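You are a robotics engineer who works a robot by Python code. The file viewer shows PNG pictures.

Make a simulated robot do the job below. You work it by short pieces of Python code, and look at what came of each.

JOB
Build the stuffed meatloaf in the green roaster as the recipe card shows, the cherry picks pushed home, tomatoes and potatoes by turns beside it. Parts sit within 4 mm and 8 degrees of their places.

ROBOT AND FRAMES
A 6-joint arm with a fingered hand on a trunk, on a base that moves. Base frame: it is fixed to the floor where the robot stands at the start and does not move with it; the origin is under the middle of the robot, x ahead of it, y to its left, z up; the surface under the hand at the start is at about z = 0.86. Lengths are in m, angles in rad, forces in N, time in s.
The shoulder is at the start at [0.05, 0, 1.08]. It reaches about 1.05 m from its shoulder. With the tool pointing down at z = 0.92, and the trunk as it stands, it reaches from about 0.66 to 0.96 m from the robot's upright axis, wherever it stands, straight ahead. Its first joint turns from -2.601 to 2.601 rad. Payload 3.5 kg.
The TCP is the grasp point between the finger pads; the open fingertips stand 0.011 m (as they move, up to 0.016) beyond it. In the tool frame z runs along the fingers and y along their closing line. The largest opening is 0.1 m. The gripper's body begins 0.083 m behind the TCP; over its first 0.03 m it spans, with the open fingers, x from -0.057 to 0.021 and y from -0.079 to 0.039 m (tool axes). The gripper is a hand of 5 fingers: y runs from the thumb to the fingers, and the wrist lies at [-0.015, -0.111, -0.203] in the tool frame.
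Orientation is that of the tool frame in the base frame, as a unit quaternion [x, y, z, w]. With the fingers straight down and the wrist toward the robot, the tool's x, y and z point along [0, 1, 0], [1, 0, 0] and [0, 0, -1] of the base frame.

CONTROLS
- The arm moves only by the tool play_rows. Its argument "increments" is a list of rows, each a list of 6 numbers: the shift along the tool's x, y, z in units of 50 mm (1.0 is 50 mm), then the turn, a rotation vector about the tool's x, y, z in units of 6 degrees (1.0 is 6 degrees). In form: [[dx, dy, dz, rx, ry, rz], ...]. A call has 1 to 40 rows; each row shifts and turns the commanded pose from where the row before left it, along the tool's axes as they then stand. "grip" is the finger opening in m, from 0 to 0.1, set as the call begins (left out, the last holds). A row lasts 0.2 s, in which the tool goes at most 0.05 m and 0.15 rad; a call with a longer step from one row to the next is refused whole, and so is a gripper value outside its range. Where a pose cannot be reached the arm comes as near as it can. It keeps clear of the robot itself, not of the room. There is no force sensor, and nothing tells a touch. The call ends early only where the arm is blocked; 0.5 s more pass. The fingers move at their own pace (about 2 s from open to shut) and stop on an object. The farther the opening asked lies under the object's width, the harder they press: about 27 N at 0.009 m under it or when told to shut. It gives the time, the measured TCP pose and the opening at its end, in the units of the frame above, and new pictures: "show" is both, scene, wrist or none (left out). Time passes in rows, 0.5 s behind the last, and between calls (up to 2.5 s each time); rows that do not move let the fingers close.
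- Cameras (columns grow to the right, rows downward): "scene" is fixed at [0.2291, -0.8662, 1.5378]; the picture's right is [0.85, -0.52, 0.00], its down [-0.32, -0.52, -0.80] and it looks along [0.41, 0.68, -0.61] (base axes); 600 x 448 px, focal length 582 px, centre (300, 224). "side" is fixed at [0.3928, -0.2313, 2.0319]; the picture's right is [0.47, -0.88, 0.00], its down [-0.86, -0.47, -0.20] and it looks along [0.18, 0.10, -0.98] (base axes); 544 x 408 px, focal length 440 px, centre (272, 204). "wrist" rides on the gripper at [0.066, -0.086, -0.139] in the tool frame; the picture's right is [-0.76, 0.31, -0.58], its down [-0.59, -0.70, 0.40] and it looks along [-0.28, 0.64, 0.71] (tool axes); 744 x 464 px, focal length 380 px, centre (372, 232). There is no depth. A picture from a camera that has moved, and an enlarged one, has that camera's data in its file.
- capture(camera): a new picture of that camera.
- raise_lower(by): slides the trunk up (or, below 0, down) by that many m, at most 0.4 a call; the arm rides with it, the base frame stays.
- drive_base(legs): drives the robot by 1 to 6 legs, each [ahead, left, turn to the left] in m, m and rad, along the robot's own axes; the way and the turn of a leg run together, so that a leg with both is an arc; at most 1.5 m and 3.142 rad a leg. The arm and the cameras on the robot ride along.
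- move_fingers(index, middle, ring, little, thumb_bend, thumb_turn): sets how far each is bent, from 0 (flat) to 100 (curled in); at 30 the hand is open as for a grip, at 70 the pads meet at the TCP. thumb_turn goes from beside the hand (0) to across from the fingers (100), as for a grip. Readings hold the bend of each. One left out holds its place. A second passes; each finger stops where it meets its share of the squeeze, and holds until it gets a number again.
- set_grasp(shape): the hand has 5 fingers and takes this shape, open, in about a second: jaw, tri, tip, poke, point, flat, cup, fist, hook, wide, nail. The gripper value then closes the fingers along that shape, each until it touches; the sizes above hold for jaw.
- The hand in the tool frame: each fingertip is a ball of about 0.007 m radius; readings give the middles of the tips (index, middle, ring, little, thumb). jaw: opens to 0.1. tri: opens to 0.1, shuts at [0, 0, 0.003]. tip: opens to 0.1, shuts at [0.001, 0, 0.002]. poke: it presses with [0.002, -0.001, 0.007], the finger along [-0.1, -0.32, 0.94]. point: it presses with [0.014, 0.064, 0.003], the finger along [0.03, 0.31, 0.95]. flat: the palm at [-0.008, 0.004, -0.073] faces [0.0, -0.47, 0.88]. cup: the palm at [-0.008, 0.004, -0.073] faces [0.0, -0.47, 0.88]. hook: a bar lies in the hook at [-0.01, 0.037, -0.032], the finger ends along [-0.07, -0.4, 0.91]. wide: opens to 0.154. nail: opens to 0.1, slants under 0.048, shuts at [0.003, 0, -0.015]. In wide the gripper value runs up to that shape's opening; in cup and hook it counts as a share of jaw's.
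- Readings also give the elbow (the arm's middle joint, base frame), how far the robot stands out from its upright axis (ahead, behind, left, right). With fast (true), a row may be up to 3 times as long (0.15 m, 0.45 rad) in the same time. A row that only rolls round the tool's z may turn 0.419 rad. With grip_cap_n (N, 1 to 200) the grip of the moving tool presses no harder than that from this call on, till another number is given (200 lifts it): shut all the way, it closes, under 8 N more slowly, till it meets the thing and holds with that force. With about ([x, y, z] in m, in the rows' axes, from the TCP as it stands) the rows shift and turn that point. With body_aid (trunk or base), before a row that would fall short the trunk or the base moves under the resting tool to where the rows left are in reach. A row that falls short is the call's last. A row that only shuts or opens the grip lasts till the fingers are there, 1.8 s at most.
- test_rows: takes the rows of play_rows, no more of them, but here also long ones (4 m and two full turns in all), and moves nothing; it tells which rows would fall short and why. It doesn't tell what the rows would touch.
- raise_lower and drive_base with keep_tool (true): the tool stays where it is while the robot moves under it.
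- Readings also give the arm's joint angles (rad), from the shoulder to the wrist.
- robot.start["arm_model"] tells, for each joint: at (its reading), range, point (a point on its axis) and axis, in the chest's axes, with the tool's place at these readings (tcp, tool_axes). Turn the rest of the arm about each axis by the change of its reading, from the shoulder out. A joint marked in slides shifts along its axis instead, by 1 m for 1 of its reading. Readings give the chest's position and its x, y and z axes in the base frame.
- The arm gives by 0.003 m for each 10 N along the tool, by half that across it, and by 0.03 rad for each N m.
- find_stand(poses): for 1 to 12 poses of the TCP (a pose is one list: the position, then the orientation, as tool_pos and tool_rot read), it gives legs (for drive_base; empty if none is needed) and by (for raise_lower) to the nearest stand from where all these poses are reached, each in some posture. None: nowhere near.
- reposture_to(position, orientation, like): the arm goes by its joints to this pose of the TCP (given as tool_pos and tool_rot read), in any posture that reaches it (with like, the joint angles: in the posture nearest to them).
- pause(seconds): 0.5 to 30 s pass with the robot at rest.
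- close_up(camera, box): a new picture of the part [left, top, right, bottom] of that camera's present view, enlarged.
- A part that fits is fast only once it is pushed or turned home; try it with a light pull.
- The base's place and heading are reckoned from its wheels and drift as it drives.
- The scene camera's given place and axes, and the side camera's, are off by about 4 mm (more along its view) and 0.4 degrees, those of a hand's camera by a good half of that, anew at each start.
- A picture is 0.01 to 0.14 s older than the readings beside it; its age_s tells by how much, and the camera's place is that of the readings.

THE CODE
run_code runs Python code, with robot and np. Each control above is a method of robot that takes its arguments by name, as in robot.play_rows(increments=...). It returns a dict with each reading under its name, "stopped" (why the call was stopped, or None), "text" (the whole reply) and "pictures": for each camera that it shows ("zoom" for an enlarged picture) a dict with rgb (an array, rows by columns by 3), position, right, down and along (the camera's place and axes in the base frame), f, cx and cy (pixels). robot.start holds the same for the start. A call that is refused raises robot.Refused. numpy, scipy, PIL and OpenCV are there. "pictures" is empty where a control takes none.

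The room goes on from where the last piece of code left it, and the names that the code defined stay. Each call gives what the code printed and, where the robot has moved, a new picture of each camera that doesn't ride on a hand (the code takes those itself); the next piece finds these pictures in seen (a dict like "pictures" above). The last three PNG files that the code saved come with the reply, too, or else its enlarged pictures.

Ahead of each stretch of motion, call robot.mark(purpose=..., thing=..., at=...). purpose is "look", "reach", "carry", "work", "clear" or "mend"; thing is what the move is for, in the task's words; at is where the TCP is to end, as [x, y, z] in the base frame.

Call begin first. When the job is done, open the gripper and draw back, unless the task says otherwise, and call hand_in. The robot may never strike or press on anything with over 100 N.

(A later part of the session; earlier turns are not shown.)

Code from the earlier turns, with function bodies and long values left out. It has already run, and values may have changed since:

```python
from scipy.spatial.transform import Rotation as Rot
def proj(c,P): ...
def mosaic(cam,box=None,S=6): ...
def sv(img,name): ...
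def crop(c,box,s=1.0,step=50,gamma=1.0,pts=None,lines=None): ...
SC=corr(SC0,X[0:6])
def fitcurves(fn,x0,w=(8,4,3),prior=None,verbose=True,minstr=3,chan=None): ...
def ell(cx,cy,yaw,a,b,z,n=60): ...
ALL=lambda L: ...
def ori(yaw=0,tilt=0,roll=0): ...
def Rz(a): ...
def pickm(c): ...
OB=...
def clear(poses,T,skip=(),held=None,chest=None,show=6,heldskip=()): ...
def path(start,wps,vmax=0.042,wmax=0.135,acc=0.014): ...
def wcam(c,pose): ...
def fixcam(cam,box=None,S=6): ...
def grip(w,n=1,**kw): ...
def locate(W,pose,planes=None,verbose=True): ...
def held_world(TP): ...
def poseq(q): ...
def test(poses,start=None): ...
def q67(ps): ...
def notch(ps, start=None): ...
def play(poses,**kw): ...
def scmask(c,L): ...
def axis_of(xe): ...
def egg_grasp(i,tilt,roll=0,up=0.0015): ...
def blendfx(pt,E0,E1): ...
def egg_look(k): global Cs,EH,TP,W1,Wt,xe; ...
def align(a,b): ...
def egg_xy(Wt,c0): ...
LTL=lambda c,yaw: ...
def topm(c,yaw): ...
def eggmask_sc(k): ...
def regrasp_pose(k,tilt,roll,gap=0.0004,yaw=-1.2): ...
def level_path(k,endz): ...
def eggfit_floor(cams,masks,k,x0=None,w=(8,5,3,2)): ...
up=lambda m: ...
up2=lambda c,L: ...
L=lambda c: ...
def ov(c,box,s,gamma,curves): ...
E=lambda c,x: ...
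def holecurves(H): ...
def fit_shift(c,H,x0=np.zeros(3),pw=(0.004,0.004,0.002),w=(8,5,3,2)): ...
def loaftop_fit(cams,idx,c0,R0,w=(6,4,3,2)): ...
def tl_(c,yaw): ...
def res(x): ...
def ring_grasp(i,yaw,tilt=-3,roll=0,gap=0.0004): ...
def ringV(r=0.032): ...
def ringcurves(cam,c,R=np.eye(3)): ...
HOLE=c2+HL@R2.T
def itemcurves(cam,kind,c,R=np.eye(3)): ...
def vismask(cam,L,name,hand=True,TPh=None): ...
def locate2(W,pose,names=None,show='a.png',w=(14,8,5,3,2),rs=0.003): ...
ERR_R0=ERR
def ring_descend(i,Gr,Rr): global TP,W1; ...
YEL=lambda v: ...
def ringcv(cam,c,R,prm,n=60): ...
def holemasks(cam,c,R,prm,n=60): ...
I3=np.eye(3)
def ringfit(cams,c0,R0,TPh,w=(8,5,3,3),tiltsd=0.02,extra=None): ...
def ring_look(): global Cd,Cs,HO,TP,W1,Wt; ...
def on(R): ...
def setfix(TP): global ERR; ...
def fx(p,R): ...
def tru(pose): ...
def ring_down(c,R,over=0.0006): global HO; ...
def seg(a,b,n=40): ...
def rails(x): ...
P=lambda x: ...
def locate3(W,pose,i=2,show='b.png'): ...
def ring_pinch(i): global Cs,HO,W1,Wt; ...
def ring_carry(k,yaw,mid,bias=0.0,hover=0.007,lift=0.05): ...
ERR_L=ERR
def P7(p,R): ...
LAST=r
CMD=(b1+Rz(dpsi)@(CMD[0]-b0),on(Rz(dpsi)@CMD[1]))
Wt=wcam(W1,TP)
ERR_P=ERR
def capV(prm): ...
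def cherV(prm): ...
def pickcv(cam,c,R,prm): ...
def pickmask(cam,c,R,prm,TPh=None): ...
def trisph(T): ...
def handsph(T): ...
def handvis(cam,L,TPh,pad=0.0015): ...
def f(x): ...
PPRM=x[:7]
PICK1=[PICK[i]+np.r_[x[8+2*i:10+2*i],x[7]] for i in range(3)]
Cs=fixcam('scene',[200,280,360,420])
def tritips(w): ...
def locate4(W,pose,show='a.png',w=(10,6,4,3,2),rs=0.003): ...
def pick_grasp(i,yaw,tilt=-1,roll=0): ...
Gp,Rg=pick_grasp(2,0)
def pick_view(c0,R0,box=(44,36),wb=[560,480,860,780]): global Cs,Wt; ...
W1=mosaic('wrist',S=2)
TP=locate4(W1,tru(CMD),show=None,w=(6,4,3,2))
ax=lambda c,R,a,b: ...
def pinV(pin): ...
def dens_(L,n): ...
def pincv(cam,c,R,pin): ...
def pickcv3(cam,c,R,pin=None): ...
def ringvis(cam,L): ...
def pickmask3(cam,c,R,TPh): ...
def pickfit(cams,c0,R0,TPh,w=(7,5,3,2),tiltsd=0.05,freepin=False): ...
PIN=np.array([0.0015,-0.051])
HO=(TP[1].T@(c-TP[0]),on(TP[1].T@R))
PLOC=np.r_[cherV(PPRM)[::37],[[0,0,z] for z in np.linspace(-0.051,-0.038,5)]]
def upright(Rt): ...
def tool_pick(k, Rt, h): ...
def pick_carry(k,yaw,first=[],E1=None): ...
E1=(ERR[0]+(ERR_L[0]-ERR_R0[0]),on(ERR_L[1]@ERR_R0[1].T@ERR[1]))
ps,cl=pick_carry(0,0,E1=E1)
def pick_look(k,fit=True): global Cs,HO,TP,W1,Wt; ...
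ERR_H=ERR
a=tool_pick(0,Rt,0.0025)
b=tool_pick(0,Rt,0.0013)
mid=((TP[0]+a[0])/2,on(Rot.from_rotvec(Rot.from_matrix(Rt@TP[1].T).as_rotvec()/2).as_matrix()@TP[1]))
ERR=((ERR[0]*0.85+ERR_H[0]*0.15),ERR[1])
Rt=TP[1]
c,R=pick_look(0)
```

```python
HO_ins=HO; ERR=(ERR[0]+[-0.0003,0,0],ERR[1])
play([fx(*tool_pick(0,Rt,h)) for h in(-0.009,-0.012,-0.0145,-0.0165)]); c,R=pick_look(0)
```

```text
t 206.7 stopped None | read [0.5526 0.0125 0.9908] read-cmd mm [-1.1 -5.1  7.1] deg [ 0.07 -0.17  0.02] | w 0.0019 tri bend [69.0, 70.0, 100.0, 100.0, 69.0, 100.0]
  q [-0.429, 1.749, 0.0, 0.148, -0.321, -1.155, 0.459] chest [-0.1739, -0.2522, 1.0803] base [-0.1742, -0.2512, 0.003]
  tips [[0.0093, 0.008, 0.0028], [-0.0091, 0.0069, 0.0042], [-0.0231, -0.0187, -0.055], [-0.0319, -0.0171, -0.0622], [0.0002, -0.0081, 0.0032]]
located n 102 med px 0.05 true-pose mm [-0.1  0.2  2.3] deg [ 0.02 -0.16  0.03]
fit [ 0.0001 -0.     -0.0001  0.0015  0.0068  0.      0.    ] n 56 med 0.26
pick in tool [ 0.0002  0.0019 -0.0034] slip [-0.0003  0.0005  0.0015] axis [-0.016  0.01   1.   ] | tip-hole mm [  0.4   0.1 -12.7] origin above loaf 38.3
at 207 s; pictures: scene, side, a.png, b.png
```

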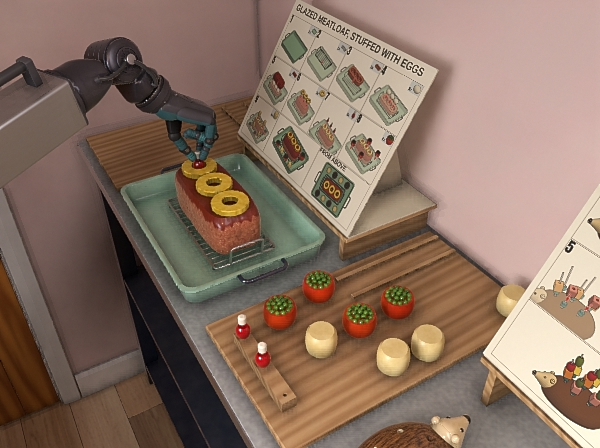

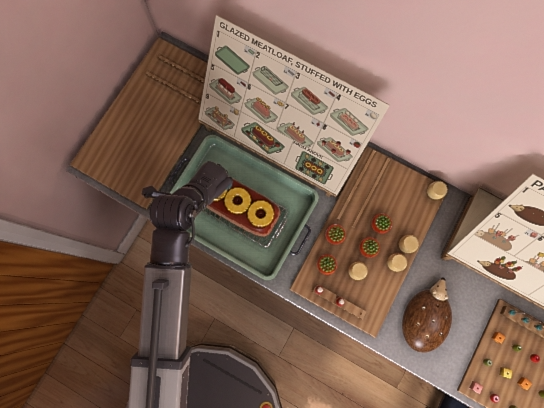

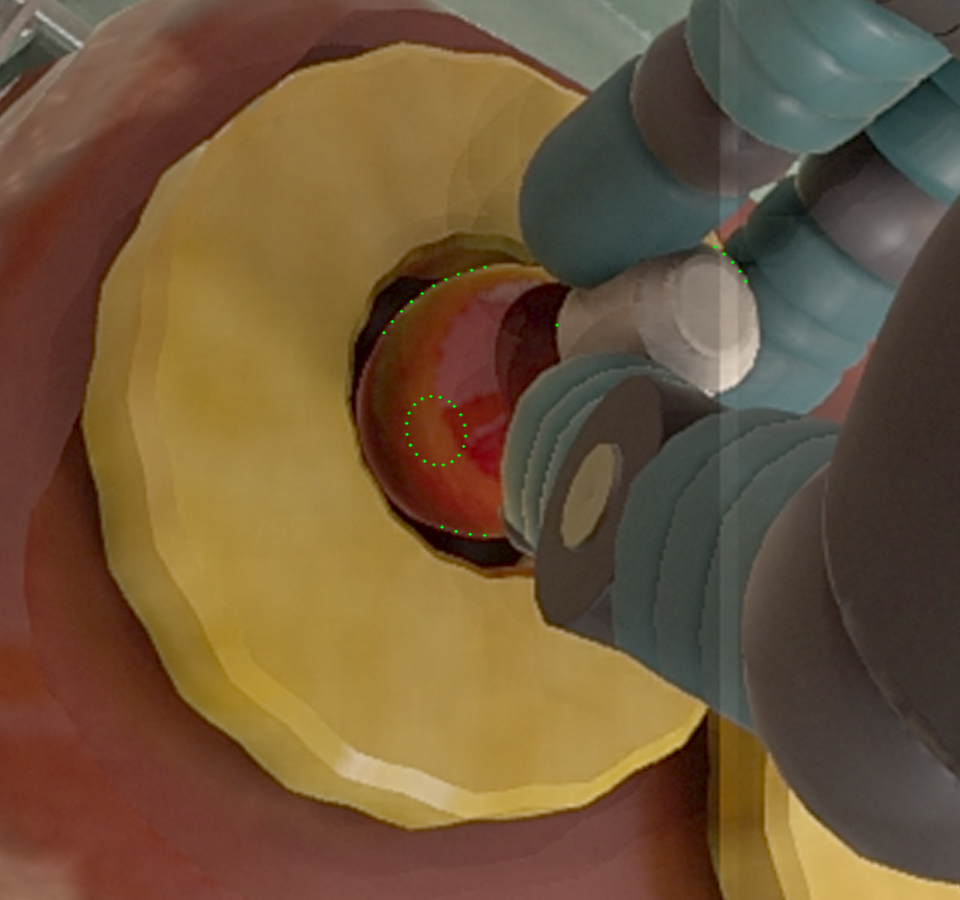

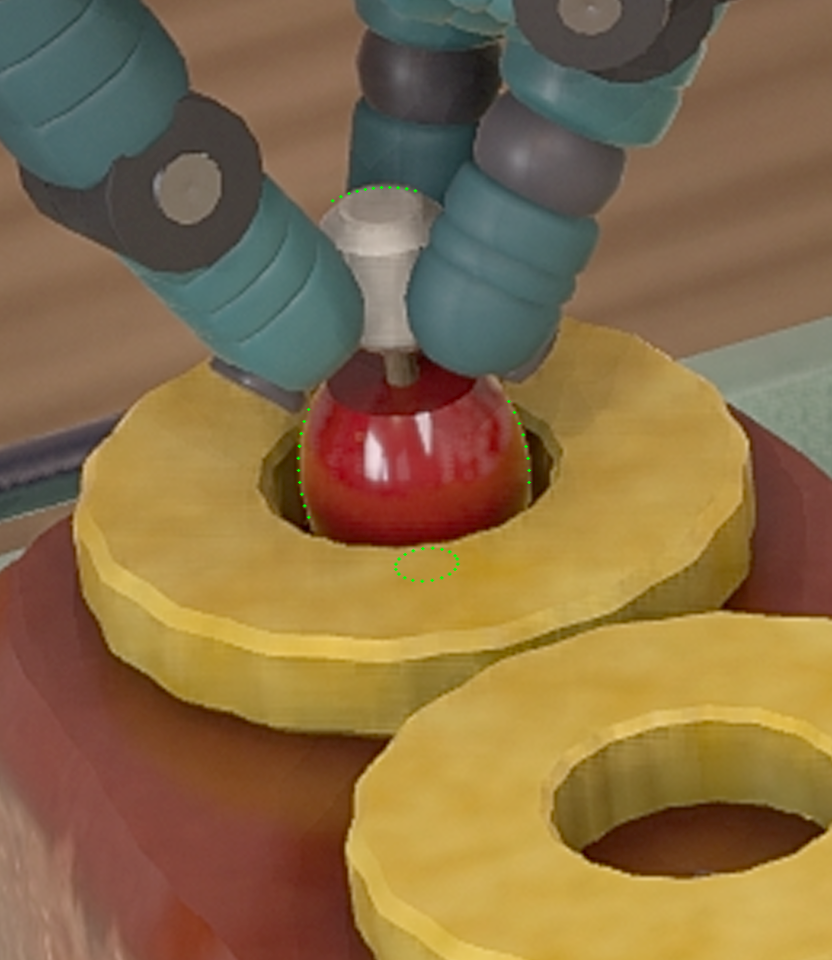

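```python
def arc(cam,c,R,r,z,side,n=25,half=1.0):
    v=R.T@(cam['pos']-c); a0=np.arctan2(v[1],v[0])+(0 if side>0 else np.pi); t=a0+np.linspace(-half,half,n)
    return c+np.c_[r*np.cos(t),r*np.sin(t),np.full(n,z)]@R.T
# marks: cherry top edge (near side), cap bottom edge (near side), cap top edge (far side)
MK=np.array([0.0075,-0.01815,0.006,-0.0099,0.0038,0.0017])
def marks(cam,c,R,mk): return [arc(cam,c,R,mk[0],mk[1],1,half=1.2),arc(cam,c,R,mk[2],mk[3],1,half=0.9),arc(cam,c,R,mk[4],mk[5],1,half=1.3)]
x=fitcurves(lambda x:[(SC,L,ALL(L)) for i in range(3) for L in marks(SC,PICK1[i],I3,x)],MK,w=(4,3,2),minstr=1.0,prior=lambda x:(x-MK)/0.0005); MK=x
u=proj(SC,PICK1[2][None]-[0,0,0.02])[0]
blk=lambda z:[np.array([[0.45,-0.44,z],[0.45,-0.47,z]])]
sv(crop(SC,[u[0]-90,u[1]-110,u[0]+90,u[1]+90],4.5,step=0,gamma=0.8,pts=np.concatenate(marks(SC,PICK1[2],I3,MK))),'c.png')
def pick_z(Cs,c,R):
    xx=fitcurves(lambda x:[(Cs,L,m) for L,m in zip(marks(Cs,c+[0,0,x[0]],R,MK),mm)],np.zeros(1),w=(4,3,2),minstr=1.0,verbose=False) if (mm:=[np.ones(25,bool),np.abs(np.arange(25)-12)<6,np.ones(25,bool)]) else None
    return c+[0,0,xx[0]]
cz=pick_z(Cs,c,R); print('origin above loaf',(cz[2]-HOLE[0][2])*1000)
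sv(crop(Cs,[200,100,380,280],5,step=0,gamma=0.7,pts=np.concatenate(marks(Cs,cz,R,MK))),'b.png')
# block top from the empty hole
Cb=fixcam('scene',[250,360,330,420]); 
xb=fitcurves(lambda x:[(Cb,ell(PICK1[2][0],PICK1[2][1],0,x[1],x[1],x[0]),np.ones(60,bool))],np.array([0.889,0.003]),w=(5,3,2),minstr=1.0); print('origin above block',(PICK1[2][2]-xb[0])*1000)
```

```text
fit [ 0.0072 -0.0169  0.006  -0.0099  0.0033  0.002 ] n 224 med 0.22
origin above loaf 37.654178371944184
fit [0.8892 0.0031] n 60 med 0.17
origin above block 37.966302746420546
at 207 s; pictures: c.png, b.png
```

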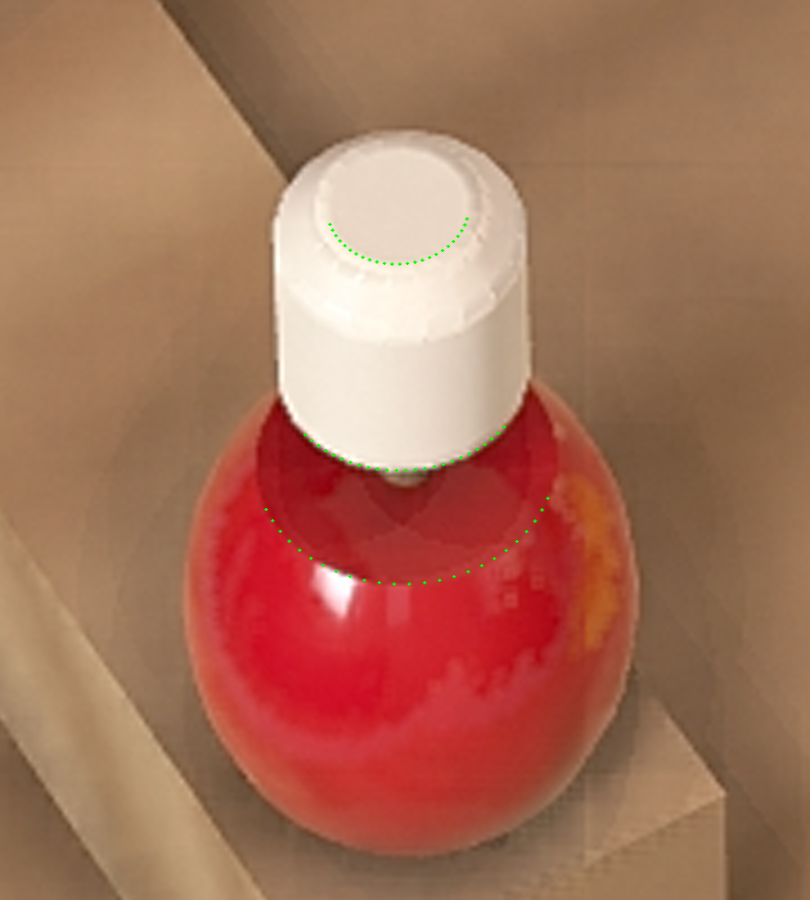

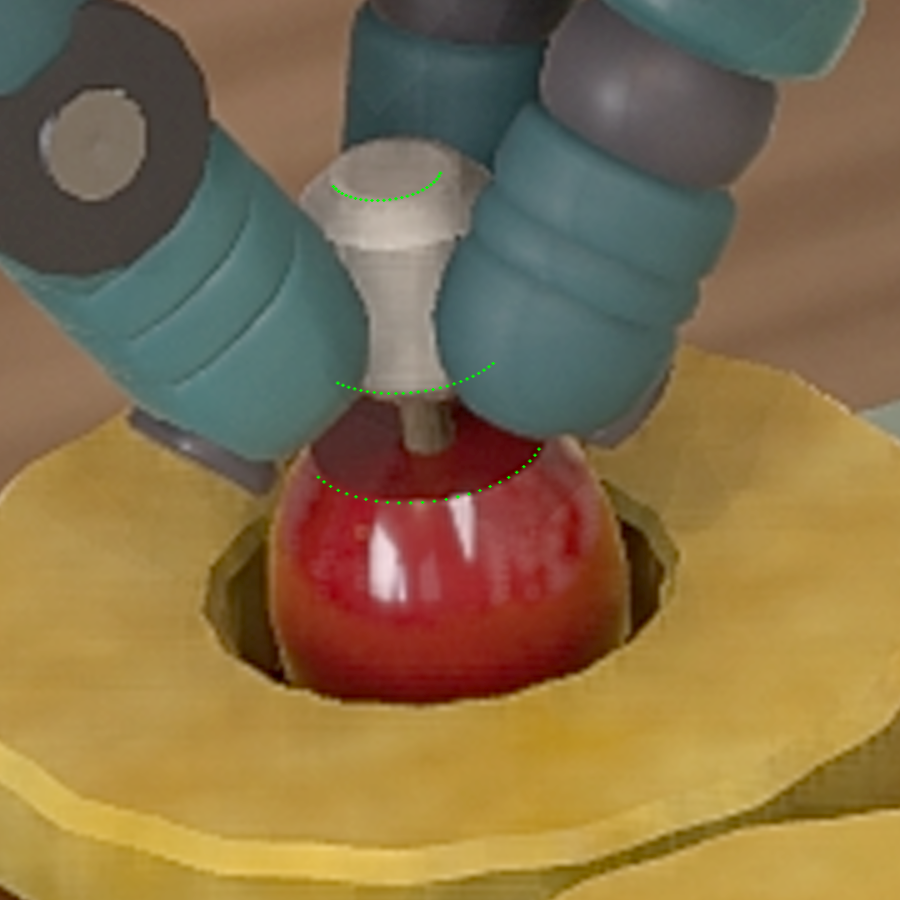

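```python
Cs_home=Cs; cz_home=cz
robot.mark(purpose='work',thing='cherry pick (first): check with a light pull',at=[float(v) for v in TP[0]+[0,0,0.0035]])
p0,R0c=CMD
play([(p0+[0,0,0.002],R0c),(p0+[0,0,0.003],R0c),(p0+[0,0,0.0045],R0c),(p0+[0,0,0.006],R0c)],grip=0.0,grip_cap_n=1)
zt=TP[0][2]; HO=(HO[0]+TP[1].T@[0,0,-0.002],HO[1]); c,R=pick_look(0); cz=pick_z(Cs,c,R); print('hand rose',(TP[0][2]-zt)*1000,'pick origin above loaf',(cz[2]-HOLE[0][2])*1000)
sv(crop(Cs,[200,100,380,280],5,step=0,gamma=0.7,pts=np.concatenate(marks(Cs,cz_home,R,MK))),'b.png')
```

```text
t 208.0 stopped None | read [0.5519 0.0153 0.9919] read-cmd mm [-1.8 -2.3  2.2] deg [-0.01 -0.09 -0.07] | w 0.0036 tri bend [68.0, 69.0, 96.0, 99.0, 68.0, 100.0]
  q [-0.429, 1.754, 0.0, 0.148, -0.319, -1.162, 0.456] chest [-0.1731, -0.2519, 1.0801] base [-0.1743, -0.2512, 0.003]
  tips [[0.0087, 0.0096, 0.0036], [-0.0078, 0.0077, 0.0036], [-0.0234, -0.0181, -0.0457], [-0.0332, -0.0166, -0.0528], [0.0, -0.0107, 0.0028]]
located n 102 med px 0.05 true-pose mm [-0.2 -0.1 -1.6] deg [-0.01  0.06 -0.  ]
fit [ 0.      0.0001  0.     -0.0043  0.001   0.      0.    ] n 71 med 0.34
pick in tool [ 0.0004  0.0022 -0.001 ] slip [ 0.0004  0.0001 -0.0004] axis [-0.006 -0.001  1.   ] | tip-hole mm [  0.3   0.5 -13. ] origin above loaf 38.0
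hand rose 2.14193390909978 pick origin above loaf 37.876120635687016
at 208 s; pictures: scene, side, a.png, b.png
```

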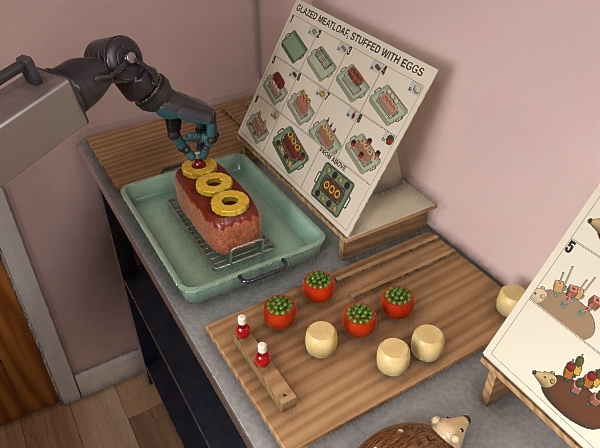

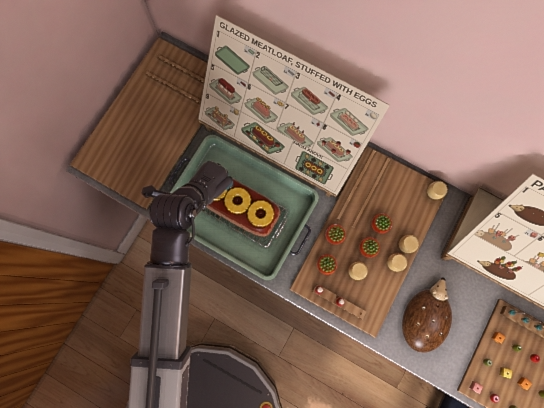

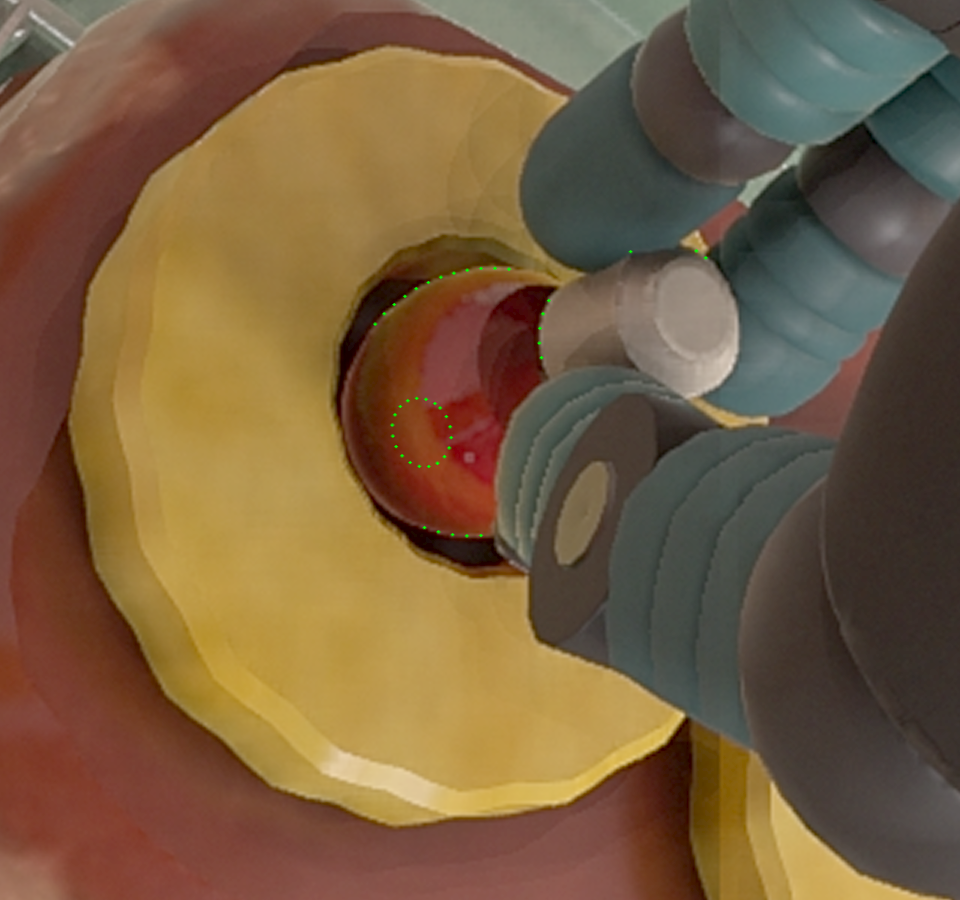

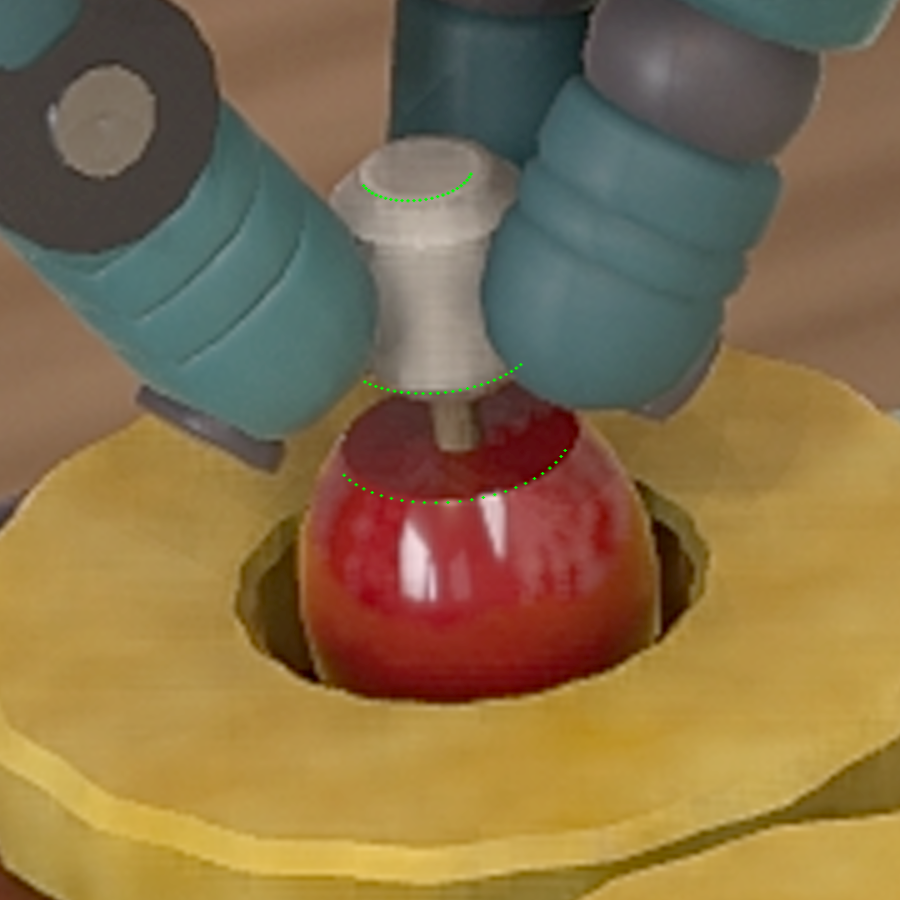

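```python
p0,R0c=CMD
play([(p0+[0,0,0.0012],R0c),(p0+[0,0,0.0026],R0c)])
HO=(HO[0]+TP[1].T@[0,0,-0.002],HO[1]); c,R=pick_look(0); cz=pick_z(Cs,c,R); print('hand rose',(TP[0][2]-zt)*1000,'pick origin above loaf',(cz[2]-HOLE[0][2])*1000)
sv(crop(Cs,[140,90,440,390],3.2,step=0,gamma=0.7,pts=np.concatenate(marks(Cs,cz_home,R,MK))),'b.png')
```

```text
t 208.8 stopped None | read [0.5527 0.0135 0.9953] read-cmd mm [-1.  -4.1  3. ] deg [-0.01 -0.09 -0.07] | w 0.0043 tri bend [67.0, 68.0, 95.0, 98.0, 68.0, 100.0]
  q [-0.429, 1.758, 0.0, 0.148, -0.319, -1.168, 0.456] chest [-0.1731, -0.252, 1.0802] base [-0.1742, -0.2512, 0.003]
  tips [[0.0087, 0.0096, 0.0036], [-0.0078, 0.0077, 0.0036], [-0.0229, -0.0184, -0.0438], [-0.0336, -0.0167, -0.0524], [0.0, -0.0107, 0.0028]]
located n 102 med px 0.05 true-pose mm [-0.4 -0.  -1.3] deg [-0.01  0.02 -0.01]
fit [-0.0003  0.0002  0.0003 -0.008  -0.0113  0.      0.    ] n 81 med 0.3
pick in tool [0.0008 0.0014 0.0016] slip [-0.0008  0.0003 -0.0006] axis [-0.022  0.007  1.   ] | tip-hole mm [  0.1   0.4 -12.7] origin above loaf 38.3
hand rose 5.05783591772746 pick origin above loaf 37.76629256359154
at 209 s; pictures: scene, side, a.png, b.png
```

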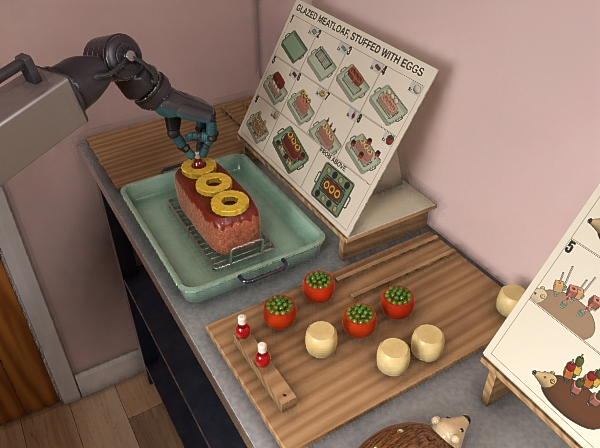

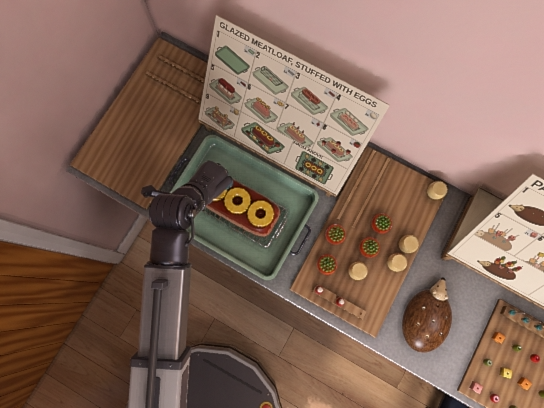

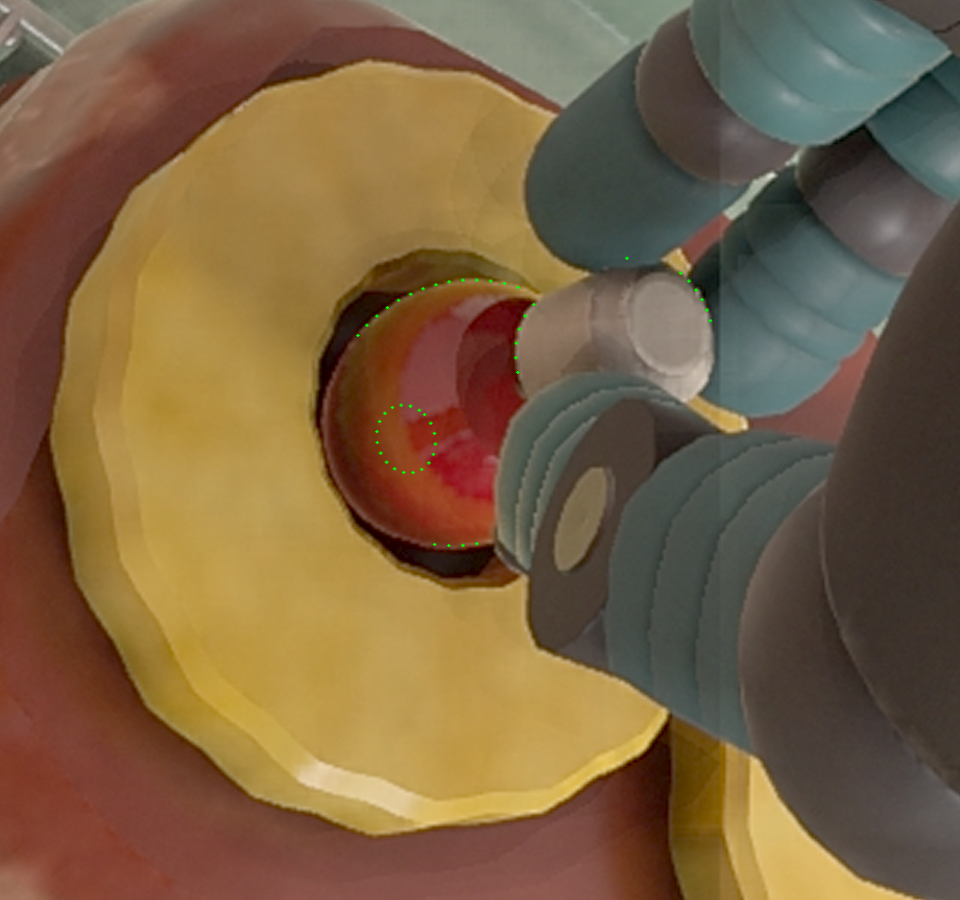

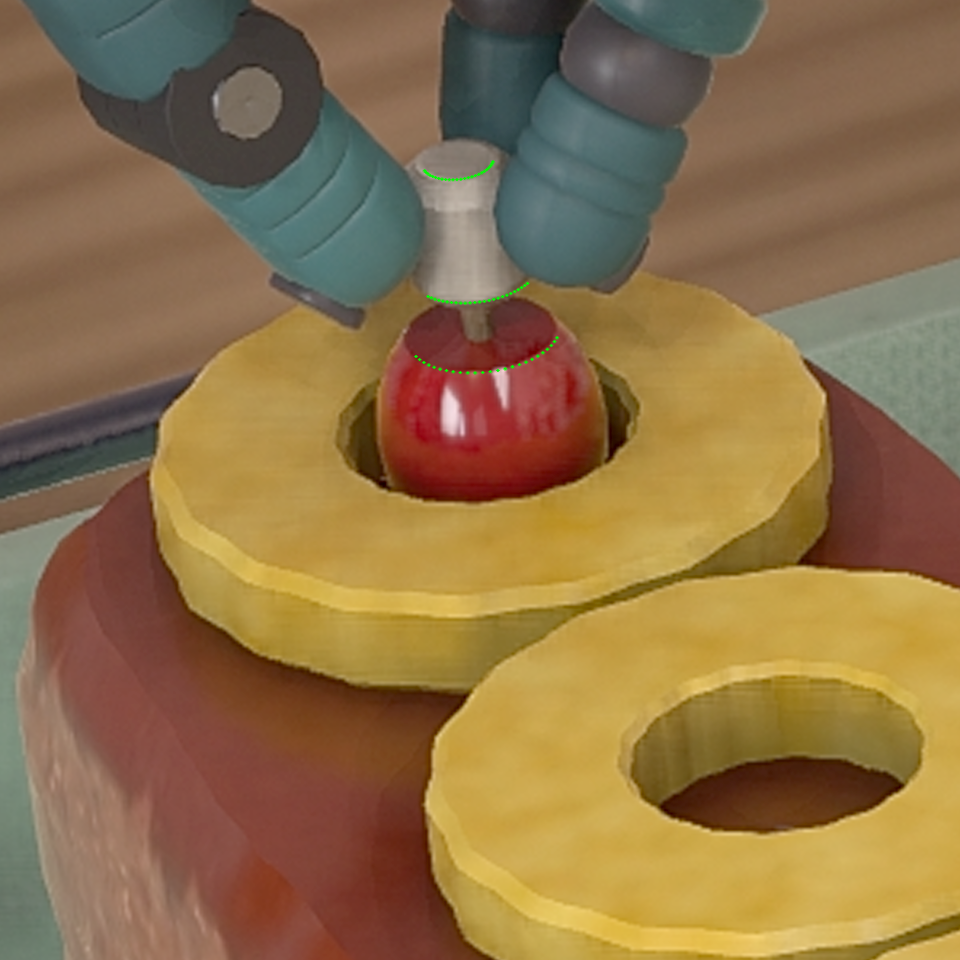

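```python
PH=[cz]; OB['pickP0']=pickm(HOLE[0]+[0,0,0.040]); setfix(TP); ERR_H=(ERR[0]+[0,0,0.001],ERR[1]); T26=tritips(0.026)
def pick_reach(i,yaw,name):
    global Gp,Rg,ERR,W1,TP
    Gp,Rg=pick_grasp(i,yaw)
    wps=[(TP[0]+[0,0,0.03],TP[1],0.02),(np.array([0.49,Gp[1]+0.05,1.015]),Rg,0.08),(Gp+[0,0,0.04],Rg,0.02),(Gp+[0,0,0.011],Rg,0,0.014)]
    pt=[(TP[0]+[0,0,0.0005],TP[1])]+path(TP,wps); ps=blendfx(pt,ERR,ERR_P); cl=clear(pt[2:],T26,show=4); print(cl,test(ps),q67(ps)[:,3].min())
    assert float(cl.split()[1])>7
    robot.mark(purpose='reach',thing=name,at=[float(v) for v in Gp])
    play(ps,grip=0.026,grip_cap_n=10); ERR=ERR_P
    W1=mosaic('wrist',S=2); TP=locate4(W1,tru(CMD)); print(TP[0]-Gp)
ERR_P=(np.array([-0.0010,-0.0018,0.001]),ERR_P[1])
pick_reach(1,5,'cherry pick (second)')
Cs=fixcam('scene',[150,130,290,270]); sv(crop(Cs,[60,0,780,700],1.3,step=0,gamma=0.75),'b.png')
```

```text
pick1 8.3 (mf@14); pickP0 18.1 (ff@0); block 36.6 (mf@14); pick0 40.7 (ff@14) ([], 'every row is in reach') 0.0250423237882129
t 214.4 stopped None | read [ 0.4598 -0.3973  0.9383] read-cmd mm [-2.2 -5.   3. ] deg [ 0.06 -0.1  -0.36] | w 0.0247 tri bend [59.0, 59.0, 94.0, 96.0, 61.0, 100.0]
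  q [0.332, 1.693, 0.0, 0.026, 0.251, -1.098, -0.466] chest [-0.1747, -0.2545, 1.0796] base [-0.1743, -0.2512, 0.003]
  tips [[0.0086, 0.0199, 0.0044], [-0.0077, 0.0202, 0.004], [-0.0233, -0.0174, -0.0412], [-0.033, -0.0158, -0.0487], [-0.0004, -0.0213, 0.0028]]
used ['pick0', 'pick1', 'pot0', 'tom0', 'tom1', 'tom2', 'tom3'] true-pose mm [-0.   0.7  0.9] deg [-0.44 -0.12 -0.16]
[-0.00004992  0.00073794  0.01187098]
at 214 s; pictures: scene, side, a.png, b.png
```

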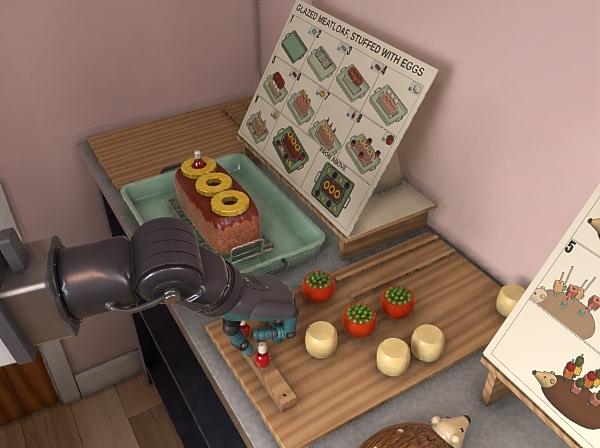

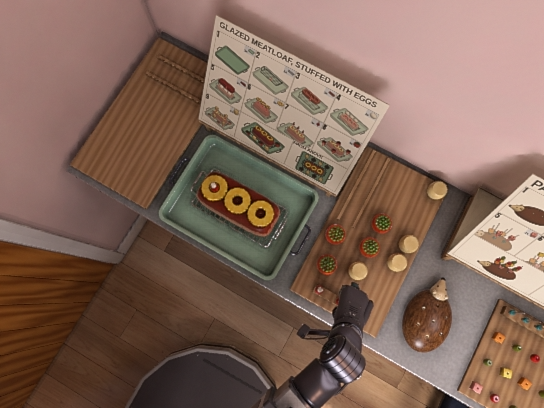

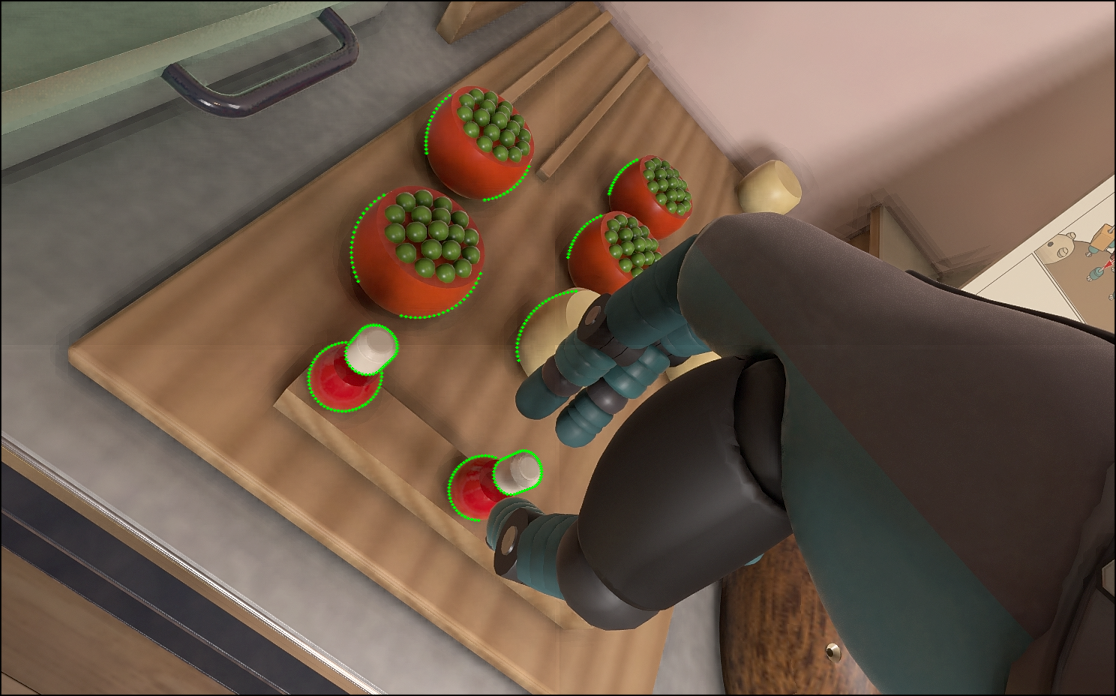

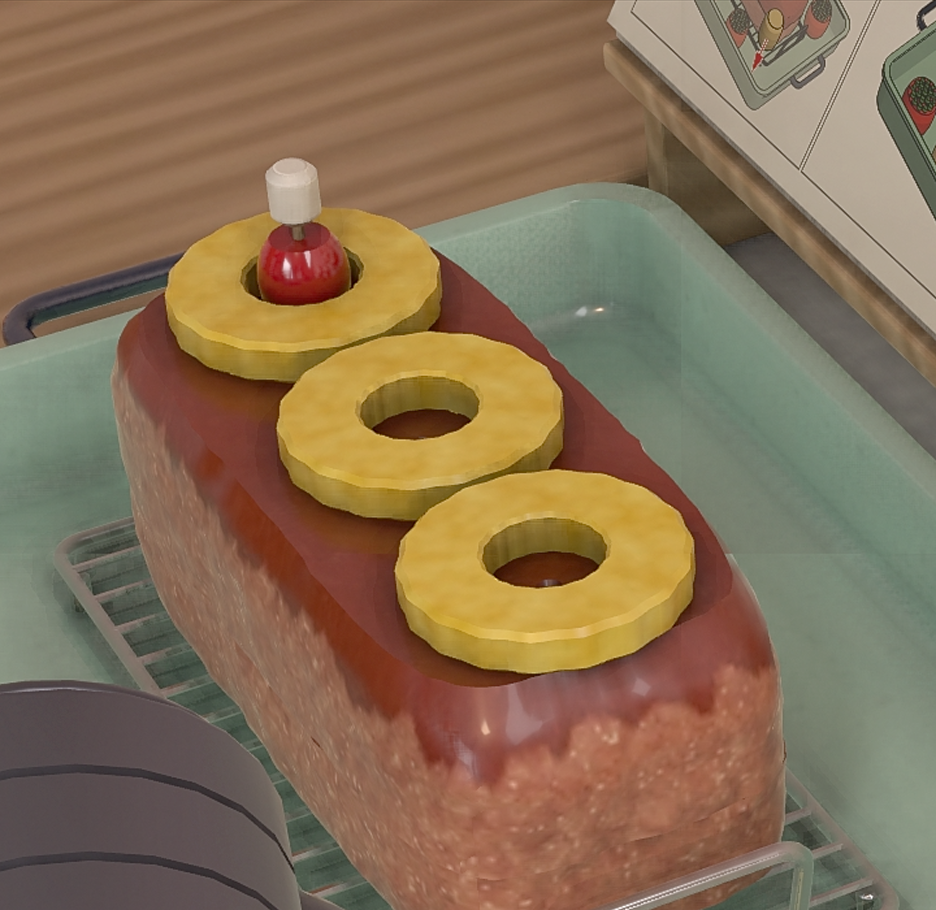

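```python
def pick_take(i):
    global W1,TP,HO,c,R
    setfix(TP)
    play([fx(*q) for q in path(TP,[(Gp,Rg,0,0.006)])])
    W1=mosaic('wrist',S=2); TP=locate4(W1,tru(CMD),show=None,w=(6,4,3,2)); print('off',TP[0]-Gp)
    assert np.abs(TP[0]-Gp).max()<0.0018
    grip(0.0,1,grip_cap_n=10)
    W1=mosaic('wrist',S=2); Wt=wcam(W1,TP); u=proj(SC,(PICK1[i]-[0,0,0.02])[None])[0]*582/SC['f']; Cs=fixcam('scene',[int(u[0])-48,int(u[1])-36,int(u[0])+48,int(u[1])+36])
    c,R,cv=pickfit((Wt,Cs),PICK1[i],I3,TP) if False else pickfit0((Wt,Cs),PICK1[i],I3,TP)
    sv(crop(Wt,[560,480,860,780],3,step=0,gamma=0.7,pts=cv[0]),'a.png'); sv(crop(Cs,[130,50,450,390],2.8,step=0,gamma=0.8,pts=cv[1]),'b.png')
    print('pick in tool',(TP[1].T@(c-TP[0])).round(4),'world axis',R[:,2].round(3),'moved',(c-PICK1[i]).round(4))
    setfix(TP); HO=(TP[1].T@(c-TP[0]),on(TP[1].T@R)); OB.pop('pick%d'%i)
def pickfit0(cams,c0,R0,TPh,w=(7,5,3,2),tiltsd=0.05):
    MS=[pickmask(cam,c0,R0,PPRM,TPh) for cam in cams]
    P=lambda x:(c0+x[:3],on(Rot.from_rotvec([x[3],x[4],0]).as_matrix()@R0))
    def f(x):
        c,R=P(x); return [(cam,L,m) for cam,ms in zip(cams,MS) for L,m in zip(pickcv(cam,c,R,PPRM),ms)]
    x=fitcurves(f,np.zeros(5),w=w,prior=lambda x:np.r_[x[:3]/0.003,x[3:]/tiltsd]*0.5,minstr=2); c,R=P(x)
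    return c,R,[np.concatenate([L[m] for L,m in zip(pickcv(cam,c,R,PPRM),ms)]) for cam,ms in zip(cams,MS)]
pick_take(1)
```

```text
t 215.5 stopped None | read [ 0.4592 -0.3965  0.9273] read-cmd mm [-2.8 -3.5  3.9] deg [-0.07  0.13  0.13] | w 0.0247 tri bend [59.0, 59.0, 94.0, 96.0, 61.0, 100.0]
  q [0.333, 1.672, 0.0, 0.026, 0.262, -1.087, -0.483] chest [-0.1747, -0.2545, 1.0796] base [-0.1742, -0.2512, 0.003]
  tips [[0.0086, 0.0199, 0.0044], [-0.0077, 0.0202, 0.004], [-0.0233, -0.0174, -0.0412], [-0.033, -0.0158, -0.0487], [-0.0004, -0.0213, 0.0028]]
used ['pick0', 'pick1', 'pot0', 'tom0', 'tom1', 'tom2', 'tom3'] true-pose mm [-0.2  0.6  0.7] deg [-0.23  0.24  0.39]
off [-0.00022078  0.00056585  0.00065221]
t 216.8 stopped None | read [ 0.4592 -0.3965  0.9273] read-cmd mm [-2.8 -3.5  3.9] deg [-0.07  0.13  0.13] | w 0.0062 tri bend [69.0, 67.0, 94.0, 96.0, 67.0, 100.0]
  q [0.333, 1.672, 0.0, 0.026, 0.262, -1.087, -0.483] chest [-0.1747, -0.2545, 1.0796] base [-0.1743, -0.2512, 0.003]
  tips [[0.0093, 0.0075, 0.0034], [-0.0091, 0.011, 0.0039], [-0.0233, -0.0174, -0.0412], [-0.033, -0.0158, -0.0487], [0.0, -0.012, 0.0033]]
fit [0.0001 0.0002 0.0005 0.0084 0.0078] n 86 med 0.26
pick in tool [-0.0007  0.0011 -0.0017] world axis [ 0.008 -0.008  1.   ] moved [0.0001 0.0002 0.0005]
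at 217 s; pictures: scene, side, a.png, b.png
```

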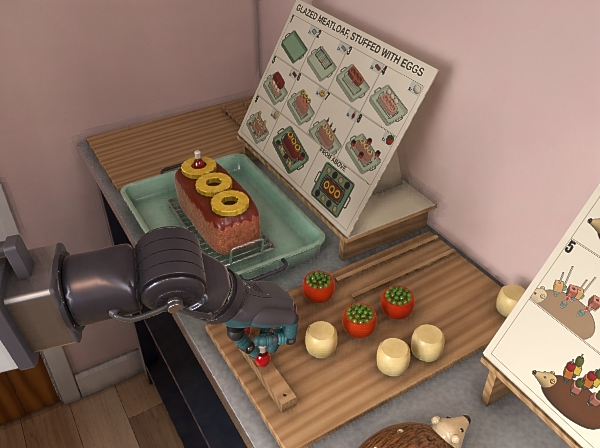

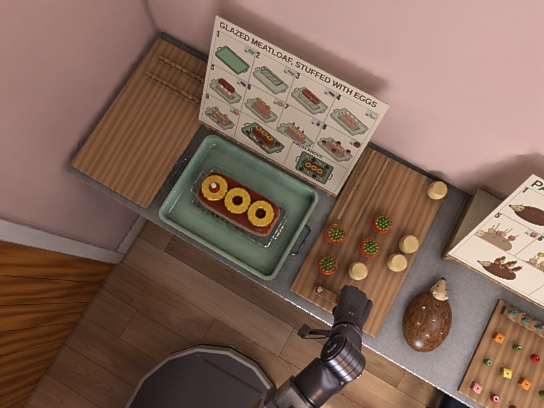

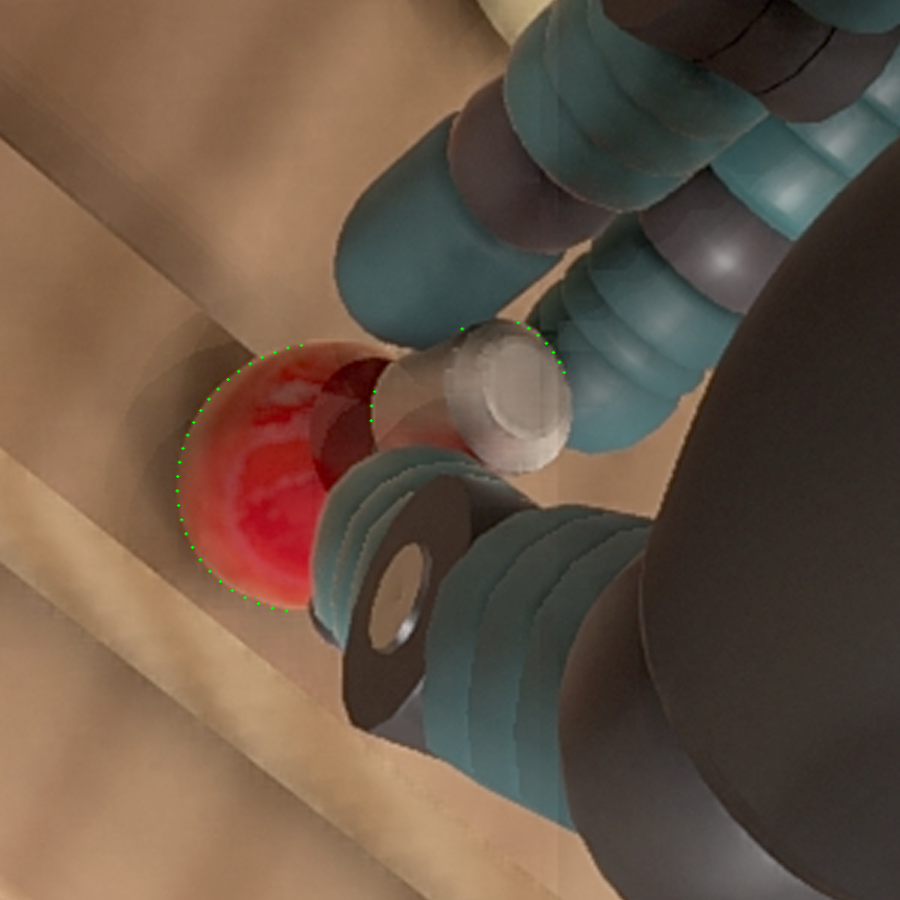

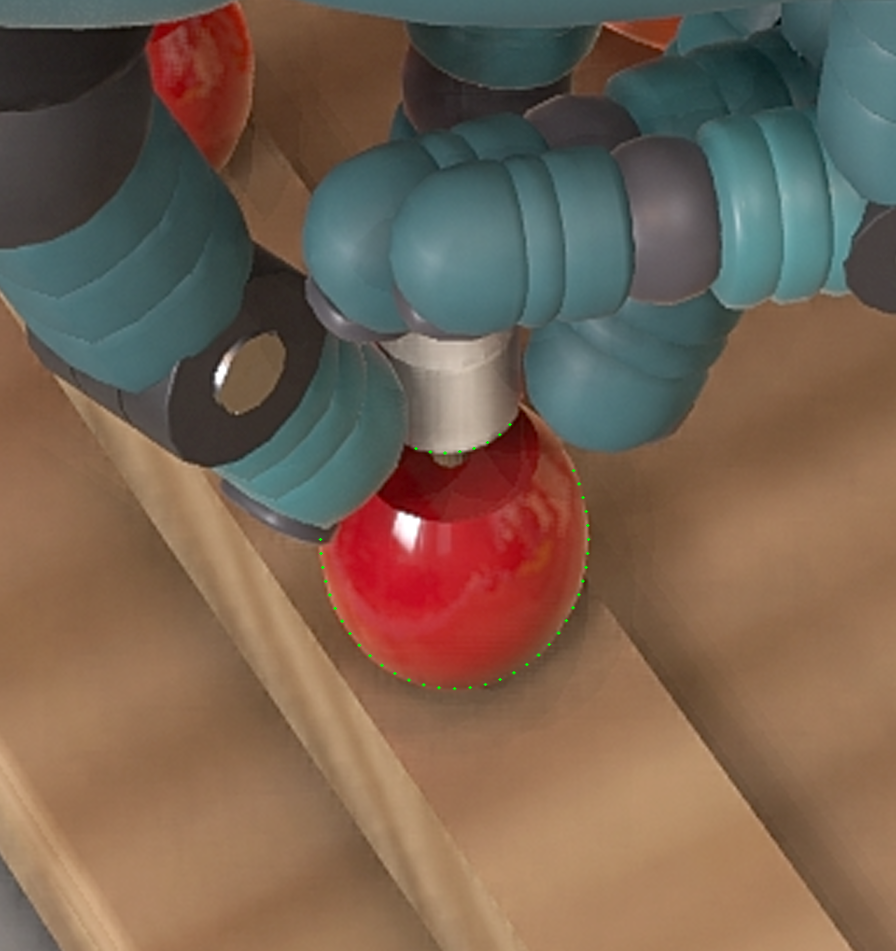

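```python
HO=(np.array([-0.0004,0.0018,-0.002]),HO_ins[1])
Rh=upright(ori(0,-1,0)); robot.mark(purpose='carry',thing='cherry pick (second) to the middle hole of the loaf top',at=[float(v) for v in tool_pick(1,Rh,-0.013)[0]])
ps,cl=pick_carry(1,0,first=[(TP[0]+[0,0,0.032],TP[1],0.012,0.008)],E1=ERR_H)
print(np.array([p for p,R in ps[:7]]).round(4))
play(ps); ERR=ERR_H; c,R=pick_look(1)
```

```text
17 ([], 'every row is in reach') q4min 0.026
H:block -6.3 (held@0); H:boardR 11.5 (held@0); H:ringP1 13.5 (held@14); H:ringP2 21.9 (held@11); H:counter 23.3 (held@0)
[[ 0.462  -0.393   0.9291]
 [ 0.462  -0.393   0.9369]
 [ 0.462  -0.393   0.9448]
 [ 0.4637 -0.39    0.9596]
 [ 0.4709 -0.3781  0.9819]
 [ 0.4813 -0.3573  1.0092]
 [ 0.4917 -0.3257  1.0257]]
t 221.4 stopped None | read [ 0.5519 -0.0534  1.0103] read-cmd mm [-1.4 -5.3  5. ] deg [ 0.25 -0.02  0.08] | w 0.0075 tri bend [69.0, 69.0, 100.0, 100.0, 68.0, 100.0]
  q [-0.326, 1.789, 0.0, 0.129, -0.25, -1.166, 0.339] chest [-0.1742, -0.2532, 1.0797] base [-0.1742, -0.2512, 0.003]
  tips [[0.0093, 0.0097, 0.0023], [-0.0089, 0.009, 0.0027], [-0.0229, -0.0182, -0.0552], [-0.0324, -0.0165, -0.0628], [0.0008, -0.0078, 0.002]]
located n 103 med px 0.04 true-pose mm [ 0.9 -0.   0.9] deg [0.32 0.02 0.19]
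fit [-0.0001 -0.      0.0001  0.0003 -0.0045 -0.      0.    ] n 127 med 0.44
pick in tool [-0.0003  0.0038 -0.0022] slip [0.0019 0.0001 0.0003] axis [0.024 0.015 1.   ] | tip-hole mm [ 1.6 -0.8  6.2] origin above loaf 57.2
at 221 s; pictures: scene, side, a.png, b.png
```

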